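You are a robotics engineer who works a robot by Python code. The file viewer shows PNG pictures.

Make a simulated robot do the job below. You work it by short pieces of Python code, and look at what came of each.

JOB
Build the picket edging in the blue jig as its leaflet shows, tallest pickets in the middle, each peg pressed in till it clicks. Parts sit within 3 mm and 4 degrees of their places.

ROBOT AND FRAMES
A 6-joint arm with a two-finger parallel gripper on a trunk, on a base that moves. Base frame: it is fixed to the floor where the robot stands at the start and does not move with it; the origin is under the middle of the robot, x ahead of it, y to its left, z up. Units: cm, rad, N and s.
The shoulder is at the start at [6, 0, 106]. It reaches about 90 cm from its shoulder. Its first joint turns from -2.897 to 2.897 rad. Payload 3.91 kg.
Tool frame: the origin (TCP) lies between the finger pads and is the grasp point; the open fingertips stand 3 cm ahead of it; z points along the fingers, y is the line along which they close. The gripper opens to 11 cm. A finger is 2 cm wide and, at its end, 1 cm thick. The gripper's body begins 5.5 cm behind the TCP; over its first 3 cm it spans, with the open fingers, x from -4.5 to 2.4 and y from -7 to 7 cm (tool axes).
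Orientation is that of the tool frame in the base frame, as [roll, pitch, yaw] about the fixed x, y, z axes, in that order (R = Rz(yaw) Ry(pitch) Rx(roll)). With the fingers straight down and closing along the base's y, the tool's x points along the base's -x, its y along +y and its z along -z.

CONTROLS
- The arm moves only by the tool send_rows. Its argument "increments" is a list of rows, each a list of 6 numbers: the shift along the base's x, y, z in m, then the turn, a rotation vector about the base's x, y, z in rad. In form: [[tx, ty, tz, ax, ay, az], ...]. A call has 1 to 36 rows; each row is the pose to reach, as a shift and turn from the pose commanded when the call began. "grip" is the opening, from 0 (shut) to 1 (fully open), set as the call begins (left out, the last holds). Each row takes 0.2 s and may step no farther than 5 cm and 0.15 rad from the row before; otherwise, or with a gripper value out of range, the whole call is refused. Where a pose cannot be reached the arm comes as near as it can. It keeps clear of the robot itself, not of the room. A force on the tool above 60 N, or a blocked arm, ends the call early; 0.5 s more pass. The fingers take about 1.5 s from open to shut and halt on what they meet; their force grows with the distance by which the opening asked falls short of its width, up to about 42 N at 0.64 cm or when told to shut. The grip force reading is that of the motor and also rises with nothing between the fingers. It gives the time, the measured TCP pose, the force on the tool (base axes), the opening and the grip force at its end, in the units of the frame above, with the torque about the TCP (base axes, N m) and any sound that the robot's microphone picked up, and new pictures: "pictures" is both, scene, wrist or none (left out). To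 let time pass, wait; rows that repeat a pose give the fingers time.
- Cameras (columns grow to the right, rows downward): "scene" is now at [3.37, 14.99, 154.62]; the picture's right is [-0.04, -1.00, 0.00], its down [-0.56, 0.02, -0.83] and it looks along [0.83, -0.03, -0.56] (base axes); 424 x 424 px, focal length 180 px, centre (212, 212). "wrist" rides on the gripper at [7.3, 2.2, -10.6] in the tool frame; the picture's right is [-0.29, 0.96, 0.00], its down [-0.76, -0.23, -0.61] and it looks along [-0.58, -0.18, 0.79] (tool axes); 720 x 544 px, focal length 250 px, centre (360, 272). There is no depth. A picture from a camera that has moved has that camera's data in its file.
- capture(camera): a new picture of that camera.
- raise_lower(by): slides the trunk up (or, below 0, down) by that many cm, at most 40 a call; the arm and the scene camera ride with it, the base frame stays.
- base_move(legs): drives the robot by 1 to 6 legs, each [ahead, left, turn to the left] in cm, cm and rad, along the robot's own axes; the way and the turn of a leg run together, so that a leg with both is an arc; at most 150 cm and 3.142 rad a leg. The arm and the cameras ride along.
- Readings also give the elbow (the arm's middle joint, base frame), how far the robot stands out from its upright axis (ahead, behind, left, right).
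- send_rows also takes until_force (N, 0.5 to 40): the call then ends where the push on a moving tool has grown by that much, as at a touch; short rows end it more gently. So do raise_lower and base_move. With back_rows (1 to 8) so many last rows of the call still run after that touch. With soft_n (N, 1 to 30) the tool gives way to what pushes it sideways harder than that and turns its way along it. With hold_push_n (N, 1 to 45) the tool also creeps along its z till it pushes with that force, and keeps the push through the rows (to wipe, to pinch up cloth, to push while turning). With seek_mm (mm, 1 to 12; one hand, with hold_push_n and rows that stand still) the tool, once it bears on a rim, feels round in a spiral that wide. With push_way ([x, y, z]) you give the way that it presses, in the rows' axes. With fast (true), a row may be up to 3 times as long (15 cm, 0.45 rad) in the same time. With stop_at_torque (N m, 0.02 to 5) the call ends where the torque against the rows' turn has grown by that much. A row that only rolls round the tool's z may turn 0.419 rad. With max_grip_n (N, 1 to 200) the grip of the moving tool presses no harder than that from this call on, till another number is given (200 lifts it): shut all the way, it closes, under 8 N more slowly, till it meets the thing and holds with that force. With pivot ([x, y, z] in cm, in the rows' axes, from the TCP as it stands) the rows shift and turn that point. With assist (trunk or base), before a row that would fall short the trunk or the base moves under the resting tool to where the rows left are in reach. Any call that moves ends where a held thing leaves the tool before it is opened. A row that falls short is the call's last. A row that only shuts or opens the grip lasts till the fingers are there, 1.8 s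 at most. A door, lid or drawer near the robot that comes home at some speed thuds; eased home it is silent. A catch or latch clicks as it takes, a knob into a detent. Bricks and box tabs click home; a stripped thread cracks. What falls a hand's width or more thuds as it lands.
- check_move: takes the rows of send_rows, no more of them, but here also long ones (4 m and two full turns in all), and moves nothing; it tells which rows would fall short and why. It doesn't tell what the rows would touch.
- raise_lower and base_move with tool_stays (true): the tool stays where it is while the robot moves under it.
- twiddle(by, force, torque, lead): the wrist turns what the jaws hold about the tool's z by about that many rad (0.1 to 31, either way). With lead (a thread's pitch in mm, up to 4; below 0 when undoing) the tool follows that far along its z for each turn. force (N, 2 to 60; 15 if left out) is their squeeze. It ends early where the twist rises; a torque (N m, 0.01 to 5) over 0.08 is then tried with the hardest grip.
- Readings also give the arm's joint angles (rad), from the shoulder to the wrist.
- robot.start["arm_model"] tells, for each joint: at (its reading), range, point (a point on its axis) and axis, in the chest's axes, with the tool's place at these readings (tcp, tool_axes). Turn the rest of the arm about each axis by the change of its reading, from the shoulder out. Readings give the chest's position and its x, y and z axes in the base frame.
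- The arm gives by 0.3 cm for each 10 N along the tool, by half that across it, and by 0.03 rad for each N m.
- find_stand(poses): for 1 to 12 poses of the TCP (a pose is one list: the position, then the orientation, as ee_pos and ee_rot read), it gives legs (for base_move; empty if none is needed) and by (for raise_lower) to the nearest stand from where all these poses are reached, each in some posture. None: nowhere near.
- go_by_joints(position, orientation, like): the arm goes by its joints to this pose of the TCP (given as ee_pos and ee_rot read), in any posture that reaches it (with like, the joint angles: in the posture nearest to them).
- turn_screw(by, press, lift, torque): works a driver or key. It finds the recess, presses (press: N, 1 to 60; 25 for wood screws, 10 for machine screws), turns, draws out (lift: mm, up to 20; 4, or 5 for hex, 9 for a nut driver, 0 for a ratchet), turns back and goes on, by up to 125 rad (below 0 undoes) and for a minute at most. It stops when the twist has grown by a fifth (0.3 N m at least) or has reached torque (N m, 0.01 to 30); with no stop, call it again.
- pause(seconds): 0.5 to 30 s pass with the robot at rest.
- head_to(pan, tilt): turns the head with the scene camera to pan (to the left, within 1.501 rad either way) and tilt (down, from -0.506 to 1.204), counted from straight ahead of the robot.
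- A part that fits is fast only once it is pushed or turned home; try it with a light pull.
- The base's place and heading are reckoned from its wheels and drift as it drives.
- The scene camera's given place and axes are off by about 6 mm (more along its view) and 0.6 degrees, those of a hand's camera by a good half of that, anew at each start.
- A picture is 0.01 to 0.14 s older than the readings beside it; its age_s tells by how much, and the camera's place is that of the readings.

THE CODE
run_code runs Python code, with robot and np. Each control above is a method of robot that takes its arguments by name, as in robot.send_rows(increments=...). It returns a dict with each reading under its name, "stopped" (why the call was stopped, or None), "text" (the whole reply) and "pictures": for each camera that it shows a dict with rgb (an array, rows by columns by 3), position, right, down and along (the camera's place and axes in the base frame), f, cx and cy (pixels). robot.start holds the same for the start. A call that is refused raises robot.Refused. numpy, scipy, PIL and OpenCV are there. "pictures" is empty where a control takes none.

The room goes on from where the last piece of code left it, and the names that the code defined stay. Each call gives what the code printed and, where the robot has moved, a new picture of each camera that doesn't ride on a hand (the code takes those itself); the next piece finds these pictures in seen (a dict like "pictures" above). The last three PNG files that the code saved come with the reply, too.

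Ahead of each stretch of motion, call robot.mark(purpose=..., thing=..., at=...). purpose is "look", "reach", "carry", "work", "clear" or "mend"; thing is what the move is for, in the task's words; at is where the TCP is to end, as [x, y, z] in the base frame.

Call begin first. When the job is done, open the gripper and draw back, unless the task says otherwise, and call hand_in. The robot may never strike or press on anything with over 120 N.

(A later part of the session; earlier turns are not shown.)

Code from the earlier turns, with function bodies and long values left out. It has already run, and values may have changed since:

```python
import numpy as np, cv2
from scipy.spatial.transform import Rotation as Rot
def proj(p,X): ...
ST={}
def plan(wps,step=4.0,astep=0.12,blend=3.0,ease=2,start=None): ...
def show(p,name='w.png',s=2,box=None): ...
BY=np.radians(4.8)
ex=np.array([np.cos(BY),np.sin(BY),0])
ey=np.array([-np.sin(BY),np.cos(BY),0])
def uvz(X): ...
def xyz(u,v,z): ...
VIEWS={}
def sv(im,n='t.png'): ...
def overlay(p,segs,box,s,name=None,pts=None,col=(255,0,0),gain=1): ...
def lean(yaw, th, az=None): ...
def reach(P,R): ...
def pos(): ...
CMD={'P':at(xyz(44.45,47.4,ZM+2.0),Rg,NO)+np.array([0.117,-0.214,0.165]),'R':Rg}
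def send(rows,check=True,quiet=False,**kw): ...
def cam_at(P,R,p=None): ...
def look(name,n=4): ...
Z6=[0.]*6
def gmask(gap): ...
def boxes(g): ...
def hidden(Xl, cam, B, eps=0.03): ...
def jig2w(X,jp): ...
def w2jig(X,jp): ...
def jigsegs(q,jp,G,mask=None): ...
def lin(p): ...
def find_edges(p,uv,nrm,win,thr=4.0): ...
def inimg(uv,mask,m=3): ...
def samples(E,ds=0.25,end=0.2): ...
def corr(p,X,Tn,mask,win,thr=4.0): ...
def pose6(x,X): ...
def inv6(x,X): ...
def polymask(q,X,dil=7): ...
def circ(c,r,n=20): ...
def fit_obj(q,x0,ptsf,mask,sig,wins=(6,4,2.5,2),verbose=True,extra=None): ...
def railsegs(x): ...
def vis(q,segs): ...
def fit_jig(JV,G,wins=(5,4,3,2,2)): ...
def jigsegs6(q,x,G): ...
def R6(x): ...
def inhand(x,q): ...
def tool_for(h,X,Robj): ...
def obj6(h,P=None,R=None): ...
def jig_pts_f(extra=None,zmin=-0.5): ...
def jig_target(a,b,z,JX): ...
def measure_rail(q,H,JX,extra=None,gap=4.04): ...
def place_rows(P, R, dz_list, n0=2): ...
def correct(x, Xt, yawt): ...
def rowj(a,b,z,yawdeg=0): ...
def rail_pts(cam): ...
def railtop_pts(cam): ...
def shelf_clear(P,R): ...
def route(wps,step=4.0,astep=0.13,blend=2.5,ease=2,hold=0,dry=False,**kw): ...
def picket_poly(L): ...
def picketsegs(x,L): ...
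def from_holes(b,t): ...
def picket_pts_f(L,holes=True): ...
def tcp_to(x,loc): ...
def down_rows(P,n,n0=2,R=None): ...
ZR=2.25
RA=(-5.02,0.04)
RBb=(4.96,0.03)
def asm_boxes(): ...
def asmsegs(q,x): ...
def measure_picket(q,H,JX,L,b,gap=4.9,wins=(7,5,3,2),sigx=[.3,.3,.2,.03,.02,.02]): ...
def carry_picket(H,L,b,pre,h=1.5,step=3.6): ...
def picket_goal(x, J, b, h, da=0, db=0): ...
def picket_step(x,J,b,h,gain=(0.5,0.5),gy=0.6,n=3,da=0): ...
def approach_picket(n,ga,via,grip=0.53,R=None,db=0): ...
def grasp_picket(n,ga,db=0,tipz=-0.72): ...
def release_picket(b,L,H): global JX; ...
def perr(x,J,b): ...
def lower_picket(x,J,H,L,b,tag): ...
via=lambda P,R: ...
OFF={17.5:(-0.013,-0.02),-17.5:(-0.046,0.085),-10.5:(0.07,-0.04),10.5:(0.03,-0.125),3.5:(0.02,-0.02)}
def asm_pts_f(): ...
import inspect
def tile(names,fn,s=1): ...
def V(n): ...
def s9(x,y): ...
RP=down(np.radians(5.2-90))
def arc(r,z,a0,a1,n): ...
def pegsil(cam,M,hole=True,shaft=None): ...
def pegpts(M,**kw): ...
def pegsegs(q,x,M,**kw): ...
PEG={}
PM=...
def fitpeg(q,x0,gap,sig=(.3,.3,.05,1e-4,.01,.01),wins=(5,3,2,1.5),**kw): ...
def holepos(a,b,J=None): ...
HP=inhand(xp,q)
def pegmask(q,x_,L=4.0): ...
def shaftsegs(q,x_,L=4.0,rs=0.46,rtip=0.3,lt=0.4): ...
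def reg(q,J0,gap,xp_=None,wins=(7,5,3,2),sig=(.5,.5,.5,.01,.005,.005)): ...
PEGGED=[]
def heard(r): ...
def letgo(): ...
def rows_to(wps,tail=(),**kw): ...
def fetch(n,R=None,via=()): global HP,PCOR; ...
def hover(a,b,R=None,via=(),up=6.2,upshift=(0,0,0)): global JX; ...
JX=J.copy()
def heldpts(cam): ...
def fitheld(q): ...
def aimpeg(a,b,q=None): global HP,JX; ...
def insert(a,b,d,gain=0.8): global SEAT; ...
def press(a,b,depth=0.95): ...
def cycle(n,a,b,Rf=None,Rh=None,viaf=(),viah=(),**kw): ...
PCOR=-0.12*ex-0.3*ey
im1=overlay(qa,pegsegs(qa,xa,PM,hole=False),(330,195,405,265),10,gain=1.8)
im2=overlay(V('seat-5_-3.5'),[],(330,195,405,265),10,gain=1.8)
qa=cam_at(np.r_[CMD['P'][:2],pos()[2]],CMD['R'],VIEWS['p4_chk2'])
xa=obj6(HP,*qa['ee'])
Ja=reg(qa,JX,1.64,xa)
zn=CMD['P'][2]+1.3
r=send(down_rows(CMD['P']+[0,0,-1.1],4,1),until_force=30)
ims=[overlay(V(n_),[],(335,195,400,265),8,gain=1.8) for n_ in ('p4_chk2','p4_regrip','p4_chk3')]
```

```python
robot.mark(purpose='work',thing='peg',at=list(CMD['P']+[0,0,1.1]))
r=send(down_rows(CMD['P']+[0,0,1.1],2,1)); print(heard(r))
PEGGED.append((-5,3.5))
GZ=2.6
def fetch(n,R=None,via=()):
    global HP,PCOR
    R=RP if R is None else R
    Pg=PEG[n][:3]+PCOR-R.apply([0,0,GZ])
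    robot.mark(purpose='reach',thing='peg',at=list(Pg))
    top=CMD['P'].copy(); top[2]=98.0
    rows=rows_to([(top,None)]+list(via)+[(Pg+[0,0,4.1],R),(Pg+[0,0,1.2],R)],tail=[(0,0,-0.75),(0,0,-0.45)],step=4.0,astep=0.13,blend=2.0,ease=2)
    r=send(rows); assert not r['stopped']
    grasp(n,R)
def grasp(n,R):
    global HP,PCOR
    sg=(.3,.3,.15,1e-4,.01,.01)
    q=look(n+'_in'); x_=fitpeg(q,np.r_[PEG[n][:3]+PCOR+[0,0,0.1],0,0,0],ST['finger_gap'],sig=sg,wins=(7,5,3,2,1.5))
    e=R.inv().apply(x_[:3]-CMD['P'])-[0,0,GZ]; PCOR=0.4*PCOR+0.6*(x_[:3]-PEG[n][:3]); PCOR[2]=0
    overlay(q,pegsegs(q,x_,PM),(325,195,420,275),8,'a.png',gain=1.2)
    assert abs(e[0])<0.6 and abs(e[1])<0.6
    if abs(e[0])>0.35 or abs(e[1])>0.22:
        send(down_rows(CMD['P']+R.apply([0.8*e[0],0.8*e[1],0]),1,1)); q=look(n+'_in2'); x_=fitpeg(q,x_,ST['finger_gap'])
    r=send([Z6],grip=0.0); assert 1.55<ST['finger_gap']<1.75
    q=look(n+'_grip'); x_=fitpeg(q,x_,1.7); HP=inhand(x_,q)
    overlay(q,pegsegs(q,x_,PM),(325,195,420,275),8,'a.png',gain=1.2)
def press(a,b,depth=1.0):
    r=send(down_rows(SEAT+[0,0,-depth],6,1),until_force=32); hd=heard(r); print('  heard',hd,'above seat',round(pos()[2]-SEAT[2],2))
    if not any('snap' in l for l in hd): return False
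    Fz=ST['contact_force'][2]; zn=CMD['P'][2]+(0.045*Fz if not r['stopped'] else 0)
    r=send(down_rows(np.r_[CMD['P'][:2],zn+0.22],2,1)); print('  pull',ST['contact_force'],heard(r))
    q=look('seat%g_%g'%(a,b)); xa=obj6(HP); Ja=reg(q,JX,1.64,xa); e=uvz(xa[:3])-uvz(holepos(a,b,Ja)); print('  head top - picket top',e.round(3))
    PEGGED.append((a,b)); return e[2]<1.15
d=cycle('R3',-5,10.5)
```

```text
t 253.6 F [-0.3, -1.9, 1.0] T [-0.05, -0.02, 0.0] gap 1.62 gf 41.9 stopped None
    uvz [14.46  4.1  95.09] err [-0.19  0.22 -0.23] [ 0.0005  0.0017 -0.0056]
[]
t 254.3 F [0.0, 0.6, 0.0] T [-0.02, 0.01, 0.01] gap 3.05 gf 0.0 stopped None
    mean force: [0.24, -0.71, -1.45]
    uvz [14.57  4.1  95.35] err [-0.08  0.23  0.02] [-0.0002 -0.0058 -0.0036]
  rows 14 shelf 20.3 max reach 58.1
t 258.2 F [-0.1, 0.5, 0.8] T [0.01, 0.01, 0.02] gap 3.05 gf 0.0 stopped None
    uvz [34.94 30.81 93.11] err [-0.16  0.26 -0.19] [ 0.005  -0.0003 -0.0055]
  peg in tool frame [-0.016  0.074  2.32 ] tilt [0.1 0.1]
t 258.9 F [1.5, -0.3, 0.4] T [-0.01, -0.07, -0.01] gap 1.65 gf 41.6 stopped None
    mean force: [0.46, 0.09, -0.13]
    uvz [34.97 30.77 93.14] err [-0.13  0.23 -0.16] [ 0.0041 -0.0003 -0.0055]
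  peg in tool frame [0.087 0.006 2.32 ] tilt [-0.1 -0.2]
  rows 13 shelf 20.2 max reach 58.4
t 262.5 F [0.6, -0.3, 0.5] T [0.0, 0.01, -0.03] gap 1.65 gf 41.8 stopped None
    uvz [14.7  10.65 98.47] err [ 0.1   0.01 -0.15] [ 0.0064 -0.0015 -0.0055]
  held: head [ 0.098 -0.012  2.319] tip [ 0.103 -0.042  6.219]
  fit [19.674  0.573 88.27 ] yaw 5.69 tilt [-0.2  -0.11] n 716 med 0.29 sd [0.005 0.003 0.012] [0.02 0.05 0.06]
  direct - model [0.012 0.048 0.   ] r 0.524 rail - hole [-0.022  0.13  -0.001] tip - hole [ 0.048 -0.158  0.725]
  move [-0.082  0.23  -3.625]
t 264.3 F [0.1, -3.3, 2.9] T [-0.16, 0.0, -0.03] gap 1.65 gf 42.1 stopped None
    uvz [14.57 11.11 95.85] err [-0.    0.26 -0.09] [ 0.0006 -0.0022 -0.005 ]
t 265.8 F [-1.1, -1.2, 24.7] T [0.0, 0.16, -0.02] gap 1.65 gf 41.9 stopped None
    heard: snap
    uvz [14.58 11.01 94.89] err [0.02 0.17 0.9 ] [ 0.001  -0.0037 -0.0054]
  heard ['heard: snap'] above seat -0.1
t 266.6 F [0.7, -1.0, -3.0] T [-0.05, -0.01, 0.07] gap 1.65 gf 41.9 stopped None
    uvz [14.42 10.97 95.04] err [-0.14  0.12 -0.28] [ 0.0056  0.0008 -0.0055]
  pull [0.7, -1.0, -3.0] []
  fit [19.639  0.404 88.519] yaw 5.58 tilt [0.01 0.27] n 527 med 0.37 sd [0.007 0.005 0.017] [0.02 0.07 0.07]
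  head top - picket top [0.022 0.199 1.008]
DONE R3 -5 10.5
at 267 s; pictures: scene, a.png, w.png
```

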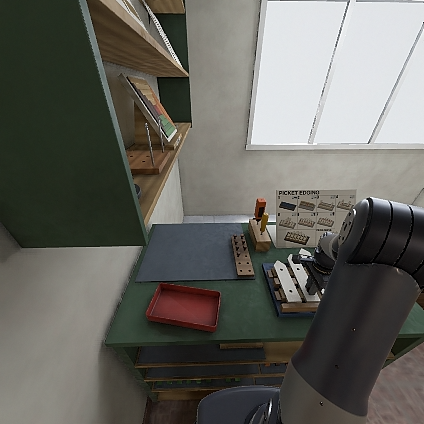

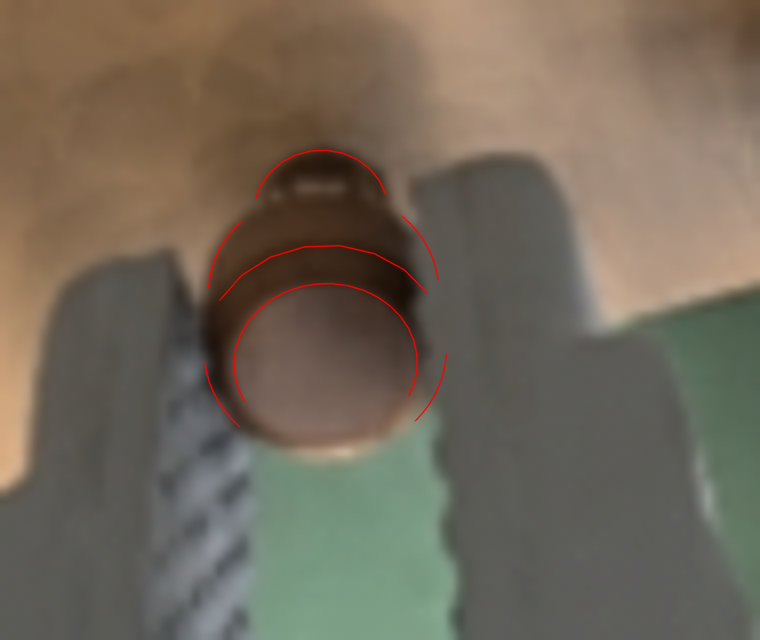

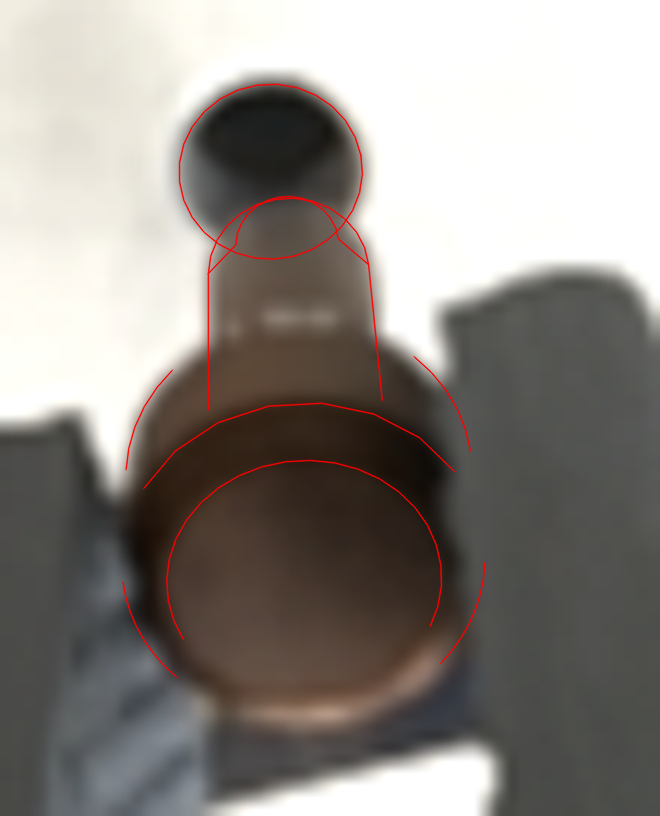

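```python
GZ=2.68; OFF[10.5]=(0.03,-0.06)
d=cycle('L3',-5,17.5)
```

```text
t 267.1 F [0.9, 0.7, -0.7] T [0.0, 0.02, 0.02] gap 2.95 gf 0.1 stopped None
    mean force: [0.09, -0.47, -1.85]
    uvz [14.4  11.06 95.25] err [-0.17  0.2  -0.08] [ 0.0051  0.0019 -0.004 ]
  rows 14 shelf 18.7 max reach 58.1
t 271.1 F [-1.3, 0.1, -0.2] T [0.0, -0.04, -0.03] gap 2.95 gf 0.1 stopped None
    uvz [35.08 34.45 93.34] err [-0.03  0.13 -0.04] [ 0.0018 -0.0021 -0.0046]
  peg in tool frame [ 0.162 -0.047  2.537] tilt [0.3 0.1]
t 271.6 F [-0.6, -0.3, 0.2] T [0.05, 0.0, -0.04] gap 1.62 gf 42.1 stopped None
    mean force: [0.35, -0.22, 0.21]
    uvz [34.95 34.37 93.43] err [-0.14  0.04  0.05] [ 0.0016 -0.0028 -0.0036]
  peg in tool frame [ 0.267 -0.031  2.534] tilt [0.6 0.3]
  rows 12 shelf 18.6 max reach 58.3
t 275.2 F [0.1, -0.1, -0.4] T [-0.01, -0.01, 0.0] gap 1.62 gf 41.5 stopped None
    uvz [14.3  17.91 98.65] err [-0.1   0.15 -0.11] [ 0.0013 -0.002  -0.0048]
  held: head [0.316 0.014 2.536] tip [ 0.292 -0.043  6.436]
  fit [19.636  0.285 88.341] yaw 5.32 tilt [-0.53  0.23] n 612 med 0.34 sd [0.012 0.006 0.027] [0.04 0.09 0.09]
  direct - model [ 0.001 -0.024  0.   ] r 0.541 rail - hole [ 0.023  0.025 -0.   ] tip - hole [-0.108  0.262  0.661]
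  move [ 0.13 -0.25 -3.56]
t 277.1 F [1.8, 1.3, 3.8] T [0.1, -0.08, -0.03] gap 1.62 gf 41.9 stopped None
    uvz [14.39 17.87 96.18] err [-0.11  0.31  0.03] [ 0.0036 -0.0057 -0.0043]
t 278.6 F [-4.0, -1.0, 20.2] T [0.05, 0.14, -0.02] gap 1.62 gf 42.1 stopped None
    heard: snap
    uvz [14.33 17.76 94.94] err [-0.17  0.2   0.75] [ 0.0032 -0.0029 -0.0031]
  heard ['heard: snap'] above seat -0.25
t 279.4 F [-0.6, 1.7, -3.3] T [0.1, 0.1, -0.05] gap 1.63 gf 41.9 stopped None
    uvz [14.41 17.69 95.14] err [-0.08  0.13 -0.18] [ 0.0039 -0.0009 -0.0049]
  pull [-0.6, 1.7, -3.3] []
  fit [19.754  0.331 88.327] yaw 5.87 tilt [0.26 0.18] n 499 med 0.33 sd [0.011 0.006 0.028] [0.03 0.09 0.08]
  head top - picket top [0.091 0.13  0.915]
DONE L3 -5 17.5
at 279 s; pictures: scene, a.png, w.png
```

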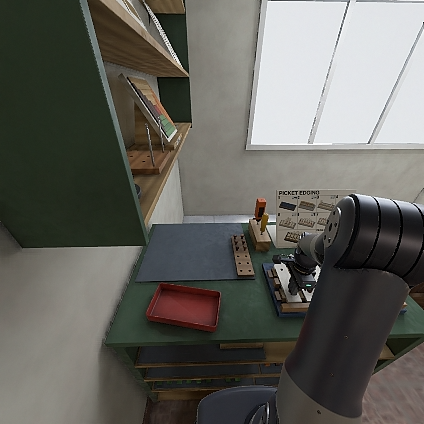

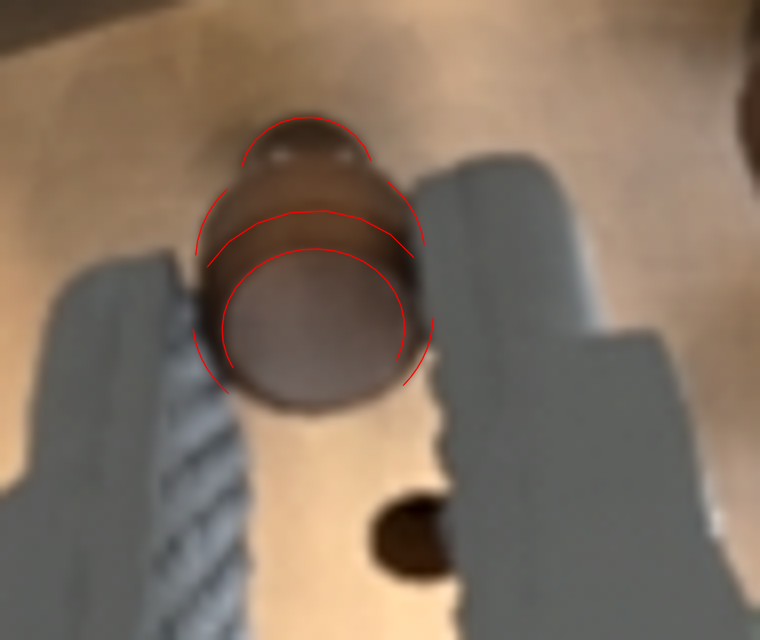

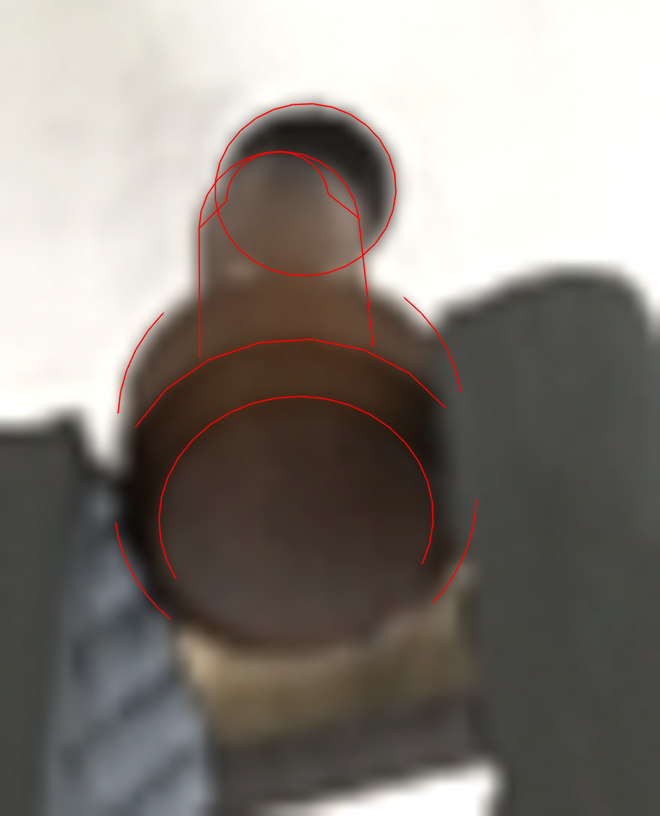

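```python
def obst_pts():
    o=[]
    for (u,v,rad,z1) in[(45.4,21.6,1.5,105.5),(53.8,21.7,2.6,109.5)]:
        for z in np.arange(93,z1+0.1,1.0): o.append(np.c_[u+rad*np.cos(np.arange(8)*np.pi/4),v+rad*np.sin(np.arange(8)*np.pi/4),np.full(8,z)])
    o.append(np.array([[u,v,93] for u in np.arange(39.7,58,1.) for v in(18.2,21.6,25.2)]))
    o.append(np.array([[40+0.15*(z-86),v,z] for v in np.arange(-22,16.1,1.) for z in np.arange(87,116,1.5)]))
    return np.array([xyz(*p) for p in np.concatenate(o)])
OBS=obst_pts()
def hand_clear(P,R):
    L_=R.inv().apply(OBS-P); out=[]
    for lo,hi in[([-4.5,-7,-8.5],[2.4,7,-5.5]),([-5.5,-8,-26],[10,8,-8.5]),([-1.2,-3.5,-5.5],[1.2,3.5,3.3]),([-.9,-.9,3],[.9,.9,6.6])]:
        out.append(np.linalg.norm(np.clip(np.array(lo)-L_,0,None)+np.clip(L_-np.array(hi),0,None),axis=1).min())
    return min(out)
def rows_to(wps,tail=(),start=None,chk=True,**kw):
    st=(CMD['P'],CMD['R']) if start is None else start
    rows=plan(wps,start=st,**kw)
    for dv in tail: rows.append(list(map(float,np.array(rows[-1][:3])+np.array(dv)/100))+rows[-1][3:])
    ps=[(st[0]+np.array(r_[:3])*100,Rot.from_rotvec(r_[3:])*st[1]) for r_ in rows]
    cl=min(shelf_clear(*p_) for p_ in ps); mr=max(reach(*p_) for p_ in ps); hc=min(hand_clear(*p_) for p_ in ps)
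    print('  rows',len(rows),'shelf',round(cl,1),'max reach',round(mr,1),'hand clearance',round(hc,1))
    if chk: assert cl>1.5 and mr<69.6 and hc>1.0
    return rows
YP=np.radians(5.2-90)
JX=np.r_[xyz(19.68,0.48,88.12),np.radians(5.65),0,0]
for th in(0,3,4,5):
    R_=lean(YP,np.radians(th),YP); Pt=holepos(5,-17.5)+[0,0,4.55]-R_.apply([0,0,2.5]); print(th,'far right hole reach',reach(Pt,R_).round(2))
for th in(0,3,4,5):
    R_=lean(YP,np.radians(th),BY); Pt=PEG['R6'][:3]-R_.apply([0,0,GZ]); print(th,'R6 reach',reach(Pt,R_).round(2),reach(Pt+[0,0,4.1],R_).round(2),hand_clear(Pt,R_).round(2))
for n in('R4','R5','L5'): print(n,hand_clear(PEG[n][:3]+[0,0,GZ],RP).round(2),reach(PEG[n][:3]+[0,0,GZ+6],RP).round(2))
print(PCOR)
```

```text
0 far right hole reach 70.35
3 far right hole reach 69.47
4 far right hole reach 69.18
5 far right hole reach 68.88
0 R6 reach 70.15 70.73 1.3
3 R6 reach 68.95 69.53 1.3
4 R6 reach 68.54 69.13 1.3
5 R6 reach 68.14 68.73 1.3
R4 2.39 62.87
R5 2.04 66.97
L5 5.5 66.88
[-0.07909838 -0.27710169  0.        ]
at 279 s; pictures: none, as the robot has not moved
```

```python
RL=lean(YP,np.radians(4),YP); PCOR=-0.08*ex-0.18*ey; GZ=2.66
d=cycle('R4',5,-17.5,RL,RL,viaf=[(xyz(33,29.5,98.0),RL)],viah=[(xyz(29.5,26,99.6),None)],up=6.0)
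```

```text
t 280.0 F [-0.2, 0.3, -0.4] T [-0.02, 0.03, 0.02] gap 2.94 gf 0.0 stopped None
    mean force: [-0.2, 0.6, -1.66]
    uvz [14.37 17.6  95.35] err [-0.11  0.04  0.02] [ 0.0039  0.002  -0.0051]
  rows 13 shelf 19.6 max reach 62.0 hand clearance 3.0
t 283.3 F [0.6, 0.1, 0.4] T [0.02, 0.03, 0.01] gap 2.94 gf 0.1 stopped None
    uvz [39.28 31.29 93.3 ] err [-0.07  0.33 -0.05] [ 0.0046 -0.0053 -0.0085]
  peg in tool frame [-0.275  0.018  2.506] tilt [-0.1  0.2]
t 284.1 F [-0.6, 0.7, 0.2] T [0.03, -0.01, 0.0] gap 1.63 gf 42.3 stopped None
    mean force: [-0.01, 0.1, -0.17]
    uvz [39.26 31.26 93.35] err [-0.08  0.3  -0.01] [ 0.0041 -0.0044 -0.0085]
  peg in tool frame [-0.195  0.015  2.498] tilt [0.1 0. ]
  rows 19 shelf 19.6 max reach 69.0 hand clearance 2.9
t 289.0 F [-0.9, 0.0, 0.7] T [-0.01, -0.01, 0.03] gap 1.63 gf 42.6 stopped None
    uvz [ 25.05 -16.2   98.4 ] err [ 0.13  0.32 -0.2 ] [ 0.0034 -0.0001 -0.0074]
  held: head [-1.960e-01  1.000e-03  2.498e+00] tip [ 0.046 -0.031  6.39 ]
  fit [1.9467e+01 2.1000e-02 8.8244e+01] yaw 5.58 tilt [-0.79  0.02] n 550 med 0.22 sd [0.005 0.004 0.014] [0.02 0.06 0.06]
  direct - model [ 0.081 -0.048  0.   ] r 0.545 rail - hole [-0.01  -0.035  0.   ] tip - hole [0.183 0.385 0.296]
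  move [-0.138 -0.434 -3.195]
t 290.8 F [0.2, -0.4, 1.3] T [0.02, -0.03, 0.0] gap 1.63 gf 42.7 stopped None
    uvz [ 24.64 -16.71  96.43] err [-0.12  0.12  0.08] [ 0.0059  0.0013 -0.0062]
t 292.3 F [0.0, 1.9, 12.2] T [0.02, -0.02, 0.03] gap 1.63 gf 41.7 stopped None
    heard: snap
    uvz [ 24.72 -16.56  95.17] err [-0.05  0.28  0.77] [ 0.0007 -0.0016 -0.0061]
  heard ['heard: snap'] above seat -0.23
t 292.8 F [1.4, -1.7, 2.2] T [-0.09, -0.19, -0.01] gap 1.63 gf 41.5 stopped None
    uvz [ 24.71 -16.54  95.16] err [-0.06  0.3  -0.01] [-0.0014 -0.0035 -0.0063]
  pull [1.4, -1.7, 2.2] []
numpy/_core/fromnumeric.py:3860: RuntimeWarning: Mean of empty slice.
  return _methods._mean(a, axis=axis, dtype=dtype,
numpy/_core/_methods.py:144: RuntimeWarning: invalid value encountered in scalar divide
  ret = ret.dtype.type(ret / rcount)
  fit [1.9472e+01 7.0000e-02 8.8476e+01] yaw 5.58 tilt [0. 0.] n 0 med nan sd [0.5 0.5 0.5] [0.57 0.29 0.29]
  head top - picket top [0.076 0.079 0.768]
DONE R4 5 -17.5
at 293 s; pictures: scene, a.png, w.png
```

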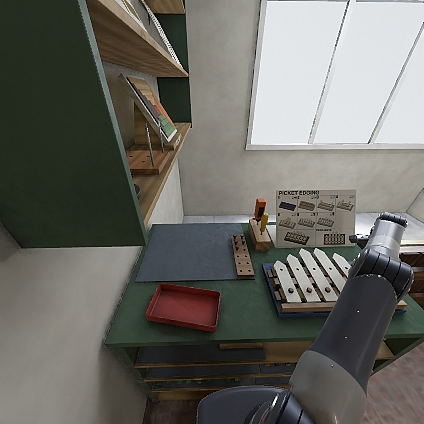

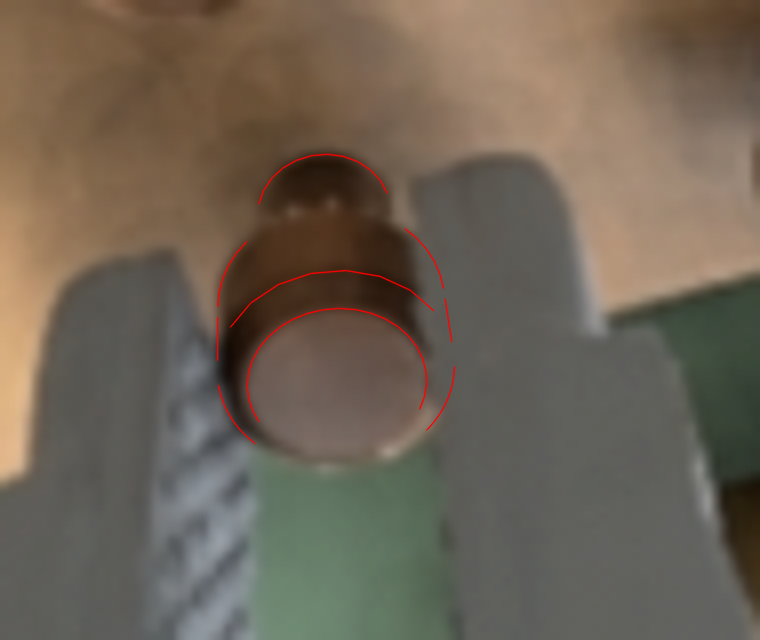

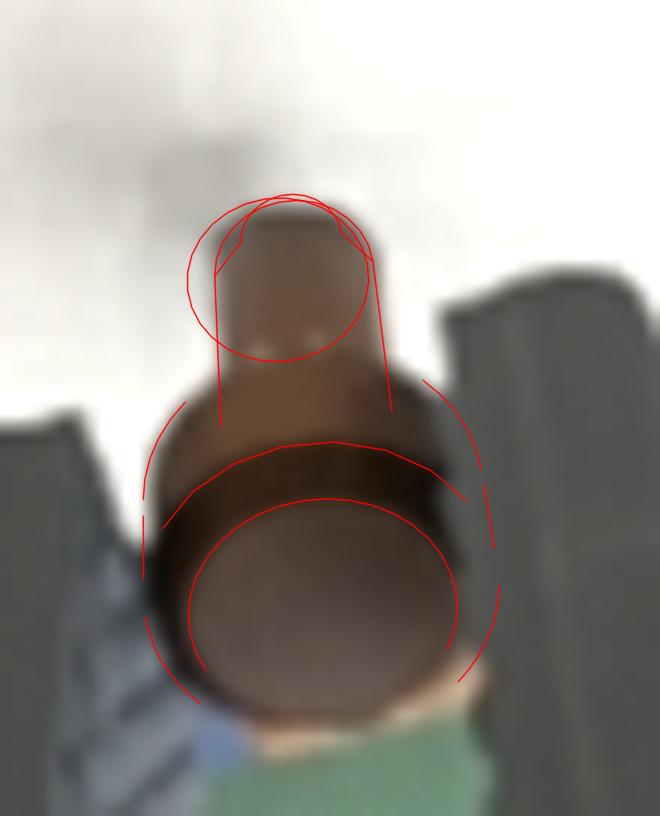

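```python
def reg(q,J0,gap,xp_=None,wins=(7,5,3,2),sig=(.5,.5,.5,.01,.005,.005)):
    m_=gmask(gap)
    if xp_ is not None: m_=m_|pegmask(q,xp_)
    for (a,b) in PEGGED:
        X=holepos(a,b,J0)+[0,0,1.05]
        if (X-q['position'])@q['along']>4: m_=m_|pegmask(q,np.r_[X,0,0,0],L=1.4)
    return fit_obj(q,J0,asm_pts_f(),m_,np.array(sig),wins=wins)
r=send(down_rows(CMD['P']+[0,0,0.27],1,1)); print(heard(r))
q=look('seat7'); xa=obj6(HP); Ja=reg(q,JX,1.64,xa); print((uvz(xa[:3])-uvz(holepos(5,-17.5,Ja))).round(3))
show(q,'w.png',2)
```

```text
t 293.2 F [4.6, -0.8, -4.0] T [-0.06, -0.27, -0.03] gap 1.63 gf 42.2 stopped None
    uvz [ 24.71 -16.55  95.17] err [-0.06  0.29 -0.27] [ 0.0024 -0.0031 -0.0059]
[]
  fit [19.52   0.2   88.201] yaw 5.58 tilt [-0.78  0.14] n 485 med 0.27 sd [0.005 0.004 0.016] [0.02 0.06 0.05]
[ 0.015 -0.098  1.101]
at 293 s; pictures: scene, w.png
```

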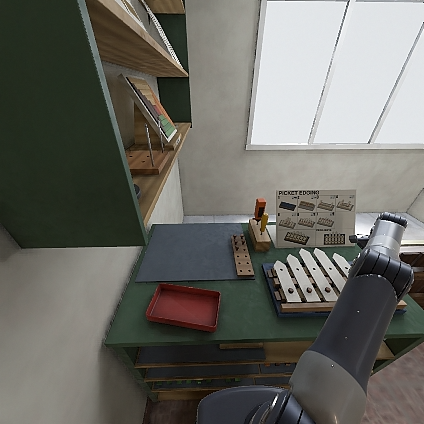

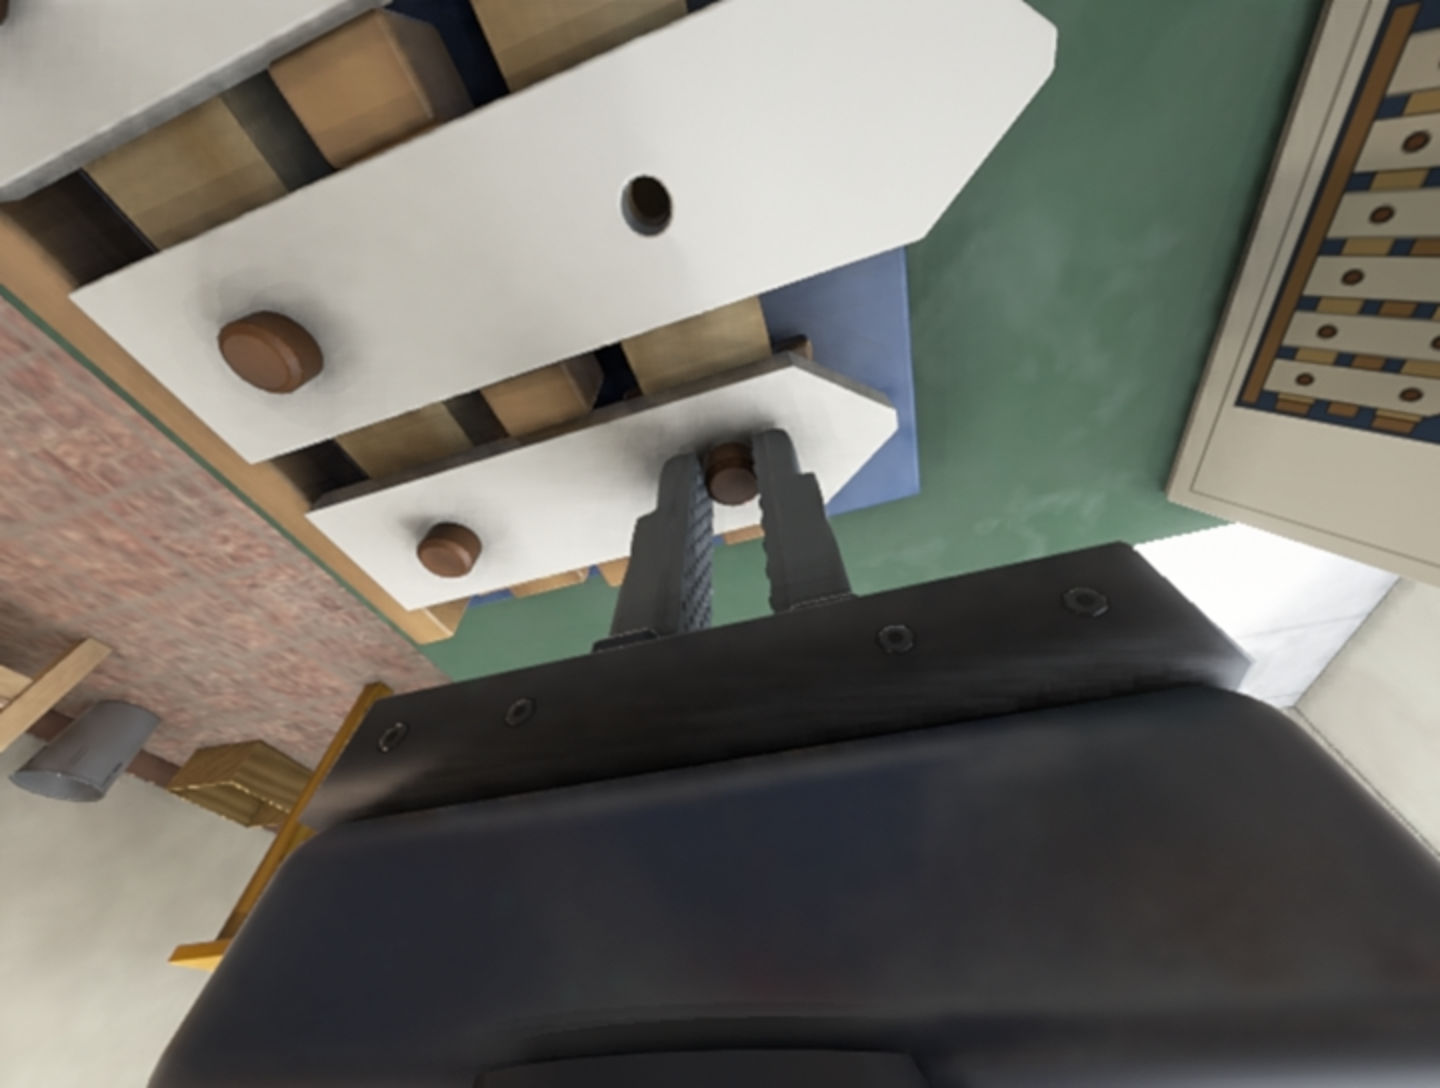

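```python
def press(a,b,depth=1.0):
    r=send(down_rows(SEAT+[0,0,-depth],6,1),until_force=32); hd=heard(r); print('  heard',hd,'above seat',round(pos()[2]-SEAT[2],2))
    if not any('snap' in l for l in hd): return False
    r=send(down_rows(np.r_[CMD['P'][:2],pos()[2]+0.33],2,1)); print('  pull',ST['contact_force'],heard(r))
    q=look('seat%g_%g'%(a,b)); xa=obj6(HP); Ja=reg(q,JX,1.64,xa); e=uvz(xa[:3])-uvz(holepos(a,b,Ja)); print('  head top - picket top',e.round(3))
    PEGGED.append((a,b)); return e[2]<1.15
def hover(a,b,R=None,via=(),up=6.2,upshift=(0,0,0),first=()):
    R=RP if R is None else R
    Ph=holepos(a,b); Ph[2]=91.62; Pt=Ph+[0,0,4.65]-R.apply(HP[0])
    robot.mark(purpose='carry',thing='peg',at=list(Pt))
    rows=rows_to(list(first)+[(CMD['P']+[0,0,up]+upshift,None)]+list(via)+[(Pt+[0,0,0.7]+3*ey,R),(Pt,R)],step=4.0,astep=0.13,blend=2.0,ease=3)
    r=send(rows); assert not r['stopped'] and 1.55<ST['finger_gap']<1.75
    return aimpeg(a,b)
JX=np.r_[xyz(19.6,0.35,88.2),np.radians(5.7),0,0]; PCOR=-0.08*ex-0.27*ey
d=cycle('L4',5,-10.5,viaf=[(xyz(31,28,98.0),RP)],viah=[(xyz(30,27,99.6),None)],up=6.0)
```

```text
t 294.2 F [0.6, -0.5, -0.7] T [-0.04, -0.02, 0.01] gap 2.92 gf 0.0 stopped None
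    mean force: [0.41, -0.57, -0.11]
    uvz [ 24.71 -16.79  95.26] err [-0.04  0.05 -0.18] [ 0.0052 -0.0047 -0.0043]
  rows 20 shelf 18.7 max reach 68.8 hand clearance 3.7
t 299.3 F [0.3, 0.3, -0.9] T [0.0, 0.01, -0.02] gap 2.92 gf 0.1 stopped None
    uvz [39.23 34.69 93.18] err [-0.08  0.21 -0.18] [ 0.0018 -0.0016 -0.0064]
  peg in tool frame [-0.095 -0.076  2.428] tilt [0.2 0. ]
t 300.1 F [-0.1, 0.1, 0.7] T [0.02, 0.0, 0.01] gap 1.61 gf 42.0 stopped None
    mean force: [0.08, -0.29, 0.28]
    uvz [39.23 34.73 93.2 ] err [-0.09  0.26 -0.16] [ 0.0011 -0.0007 -0.0065]
  peg in tool frame [-0.06  -0.014  2.426] tilt [0.3 0.2]
  rows 17 shelf 18.6 max reach 65.6 hand clearance 4.6
t 304.5 F [0.0, -0.5, -1.4] T [-0.03, 0.02, -0.01] gap 1.61 gf 41.8 stopped None
    uvz [24.69 -9.91 98.55] err [-0.14  0.1  -0.14] [ 0.0022 -0.0011 -0.0057]
  held: head [-0.056 -0.003  2.425] tip [-0.024 -0.074  6.324]
  fit [19.605  0.265 88.168] yaw 6.13 tilt [-0.54 -0.33] n 605 med 0.22 sd [0.005 0.004 0.008] [0.02 0.05 0.05]
  direct - model [ 0.009 -0.01   0.   ] r 0.532 rail - hole [-0.081  0.033 -0.001] tip - hole [-0.127  0.046  0.625]
  move [ 0.077 -0.02  -3.524]
t 306.2 F [-1.3, -1.9, 5.2] T [-0.06, 0.1, 0.01] gap 1.61 gf 42.1 stopped None
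    uvz [24.84 -9.69 96.23] err [-0.06  0.34  0.11] [-0.      0.0007 -0.0064]
t 307.7 F [-1.6, 0.5, 20.9] T [0.01, 0.13, 0.02] gap 1.61 gf 42.0 stopped None
    heard: snap
    uvz [24.68 -9.86 95.  ] err [-0.22  0.16  0.82] [-0.0016 -0.0058 -0.0053]
  heard ['heard: snap'] above seat -0.18
t 308.5 F [-1.6, 0.3, -0.6] T [0.05, 0.11, 0.04] gap 1.61 gf 41.8 stopped None
    uvz [24.78 -9.97 95.03] err [-0.1   0.06 -0.3 ] [ 0.0049  0.0017 -0.0049]
  pull [-1.6, 0.3, -0.6] []
  fit [19.634  0.269 88.322] yaw 6.09 tilt [ 0.06 -0.  ] n 494 med 0.28 sd [0.005 0.004 0.01 ] [0.02 0.07 0.04]
  head top - picket top [-0.034  0.033  1.139]
DONE L4 5 -10.5
at 308 s; pictures: scene, a.png, w.png
```

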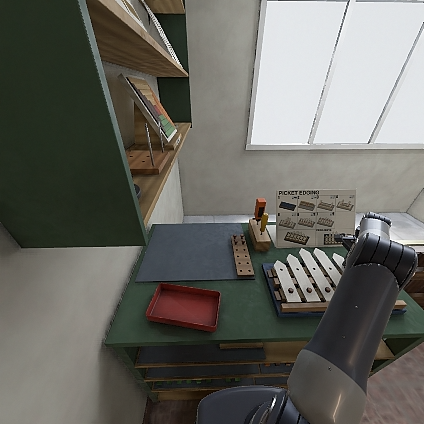

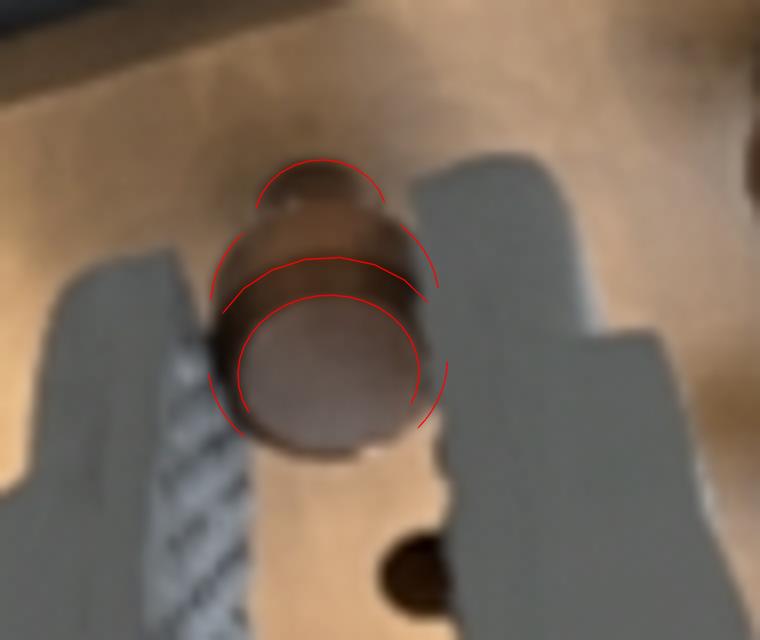

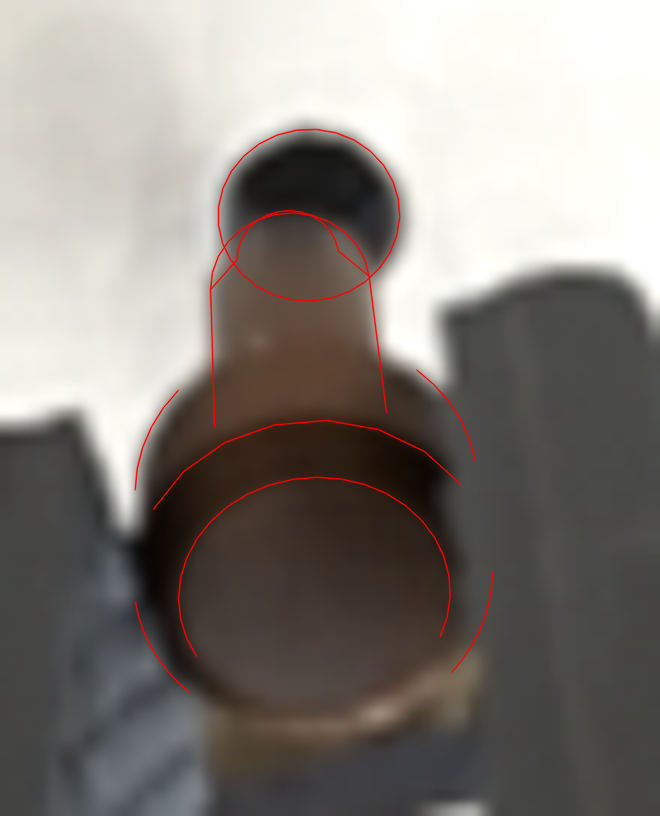

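```python
def insert(a,b,d,gain=0.8):
    global SEAT
    SEAT=CMD['P']+[gain*d[0],gain*d[1],d[2]]
    robot.mark(purpose='work',thing='peg',at=list(SEAT))
    P0_=CMD['P'].copy(); dz=SEAT[2]+1.1-P0_[2]
    rows=[[float(v) for v in np.r_[(SEAT-P0_)[:2],z]/100]+[0.,0.,0.] for z in [-0.15,-0.4]+list(np.linspace(-0.4,dz,6)[1:])]
    r=send(rows,until_force=7)
    if r['stopped']: print('STOPPED',pos()[2]-SEAT[2]); return False
    return press(a,b)
exec(inspect.getsource(press).replace('pos()[2]+0.33','pos()[2]+0.38'))
d=cycle('R5',5,-3.5,viaf=[(xyz(30,29,98.0),RP)],viah=[(xyz(30,29,99.6),None)],up=6.0)
```

```text
t 309.0 F [0.1, 0.1, -0.4] T [0.0, -0.03, 0.0] gap 2.93 gf 0.0 stopped None
    mean force: [-0.46, 0.18, -0.93]
    uvz [24.72 -9.85 95.12] err [-0.17  0.17 -0.2 ] [ 0.0057 -0.0045 -0.0052]
  rows 19 shelf 20.6 max reach 66.4 hand clearance 1.7
t 313.7 F [0.3, 0.2, 0.6] T [0.0, 0.03, 0.01] gap 2.93 gf 0.1 stopped None
    uvz [43.44 30.86 93.4 ] err [-0.06  0.18  0.04] [ 0.0047 -0.0056 -0.0035]
  peg in tool frame [-1.000e-03  1.600e-02  2.575e+00] tilt [-0.1 -0. ]
t 314.5 F [-0.4, -0.2, -0.3] T [0.01, -0.01, 0.01] gap 1.68 gf 42.2 stopped None
    mean force: [-0.02, 0.1, -0.01]
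    uvz [43.32 30.82 93.43] err [-0.18  0.13  0.07] [ 0.0043 -0.0031 -0.0053]
  peg in tool frame [9.300e-02 2.000e-03 2.575e+00] tilt [-0.1 -0.1]
  rows 17 shelf 20.5 max reach 66.5 hand clearance 1.7
t 319.0 F [-0.2, -0.8, 0.5] T [0.0, -0.01, -0.02] gap 1.68 gf 42.0 stopped None
    uvz [24.49 -3.16 98.62] err [-0.16  0.04 -0.22] [ 0.0047 -0.0045 -0.0043]
  held: head [ 0.083 -0.016  2.573] tip [ 0.108 -0.021  6.473]
  fit [19.637  0.37  88.314] yaw 5.43 tilt [0.2  0.32] n 641 med 0.31 sd [0.005 0.004 0.007] [0.02 0.05 0.05]
  direct - model [0.047 0.033 0.   ] r 0.551 rail - hole [-0.02   0.069  0.   ] tip - hole [-0.048  0.019  0.649]
  move [ 0.047  0.033 -3.549]
t 320.8 F [0.6, 0.8, 1.0] T [0.01, 0.01, 0.02] gap 1.68 gf 42.1 stopped None
    uvz [24.69 -3.   96.36] err [-0.02  0.19 -0.04] [ 0.0064 -0.0028 -0.0056]
t 322.4 F [0.8, -0.1, 18.8] T [0.07, 0.02, 0.0] gap 1.68 gf 41.8 stopped None
    heard: snap
    uvz [24.61 -3.16 95.16] err [-0.08  0.02  0.86] [ 0.0012 -0.011  -0.0033]
  heard ['heard: snap'] above seat -0.14
t 323.2 F [0.4, -1.4, -5.3] T [-0.08, -0.02, 0.03] gap 1.68 gf 41.5 stopped None
    uvz [24.5  -3.06 95.2 ] err [-0.19  0.11 -0.34] [ 0.0041 -0.0024 -0.0071]
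  pull [0.4, -1.4, -5.3] []
  fit [19.597  0.315 88.433] yaw 5.43 tilt [0.44 0.41] n 500 med 0.29 sd [0.005 0.004 0.006] [0.02 0.07 0.04]
  head top - picket top [0.032 0.087 1.142]
DONE R5 5 -3.5
at 323 s; pictures: scene, a.png, w.png
```

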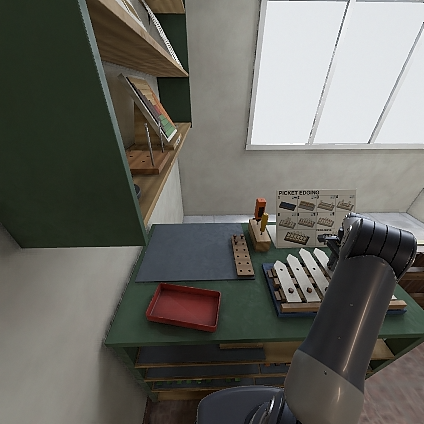

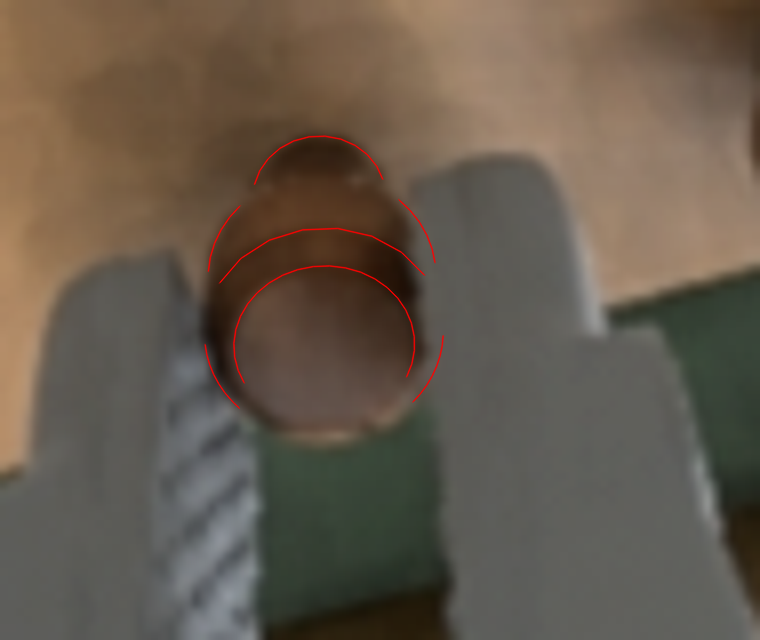

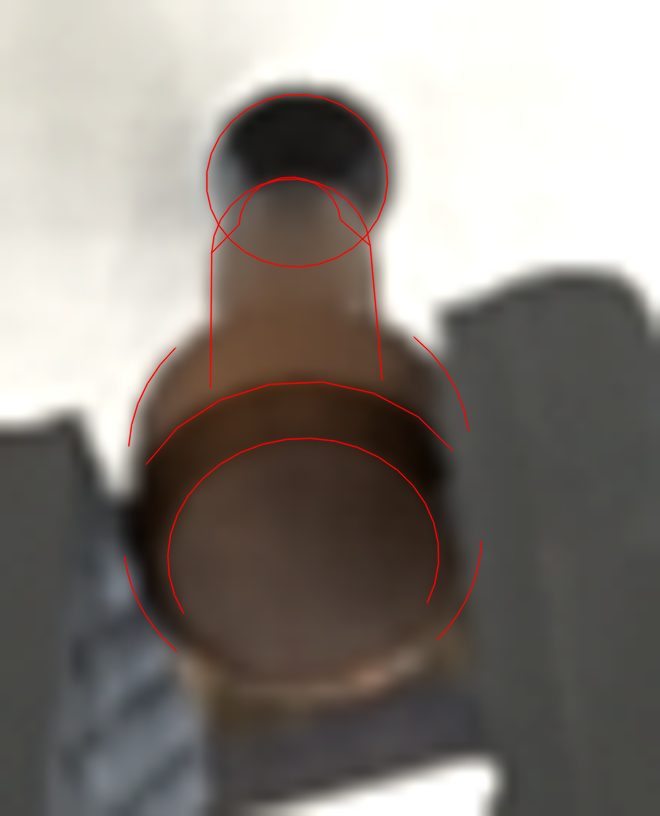

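```python
def pegcheck(name,lst,gap=1.64,J0=None,q=None,s=7):
    q=V(name) if q is None else q; J=reg(q,JX if J0 is None else J0,gap,None); ims=[]
    for a,b in lst:
        ra=RA if a<0 else RBb; X=pose6(J,np.array([ra[0],ra[1]+b,ZR+1.2+1.05])); x0=np.r_[X,0,J[4:]]
        x_=fit_obj(q,x0,pegpts(PM,hole=False),gmask(gap),np.array([.04,.04,.3,1e-4,.005,.005]),wins=(4,3,2,1.5),verbose=False)
        print(name,(a,b),'head top over picket',(inv6(J,x_[:3])-[ra[0],ra[1]+b,ZR+1.2]).round(2))
        c=proj(q,X-[0,0,.5]).round().astype(int); ims.append(overlay(q,pegsegs(q,x0,PM,hole=False),(c[0]-36,c[1]-30,c[0]+36,c[1]+30),s,gain=1.2))
    return ims
Jm=np.r_[xyz(19.6,0.3,88.25),np.radians(5.7),0,0]
ims=pegcheck('seat7',[(-5,-17.5)],J0=Jm)+pegcheck('seat5_-10.5',[(-5,-10.5),(-5,-3.5)],J0=Jm)+pegcheck('seat5_-3.5',[(-5,-3.5),(-5,3.5)],J0=Jm)+pegcheck('seat7',[(-5,-10.5)],J0=Jm)
sv(np.vstack([np.hstack(ims[:3]),np.hstack(ims[3:])]),'w.png')
```

```text
fit [19.526  0.201 88.198] yaw 5.58 tilt [-0.79  0.19] n 445 med 0.26 sd [0.007 0.004 0.016] [0.02 0.06 0.07]
seat7 (-5, -17.5) head top over picket [ 0.02 -0.05  1.02]
  fit [19.619  0.263 88.304] yaw 6.08 tilt [-0.03 -0.06] n 454 med 0.26 sd [0.005 0.004 0.01 ] [0.02 0.07 0.05]
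seat5_-10.5 (-5, -10.5) head top over picket [ 0.   -0.02  1.11]
seat5_-10.5 (-5, -3.5) head top over picket [-0.01 -0.09  1.13]
  fit [19.597  0.315 88.433] yaw 5.43 tilt [0.44 0.41] n 501 med 0.29 sd [0.005 0.004 0.006] [0.02 0.07 0.04]
seat5_-3.5 (-5, -3.5) head top over picket [ 0.05 -0.13  1.24]
seat5_-3.5 (-5, 3.5) head top over picket [-0.02 -0.03  1.12]
  fit [19.526  0.201 88.198] yaw 5.58 tilt [-0.79  0.19] n 445 med 0.26 sd [0.007 0.004 0.016] [0.02 0.06 0.07]
seat7 (-5, -10.5) head top over picket [-0.01 -0.07  1.09]
at 323 s; pictures: w.png
```

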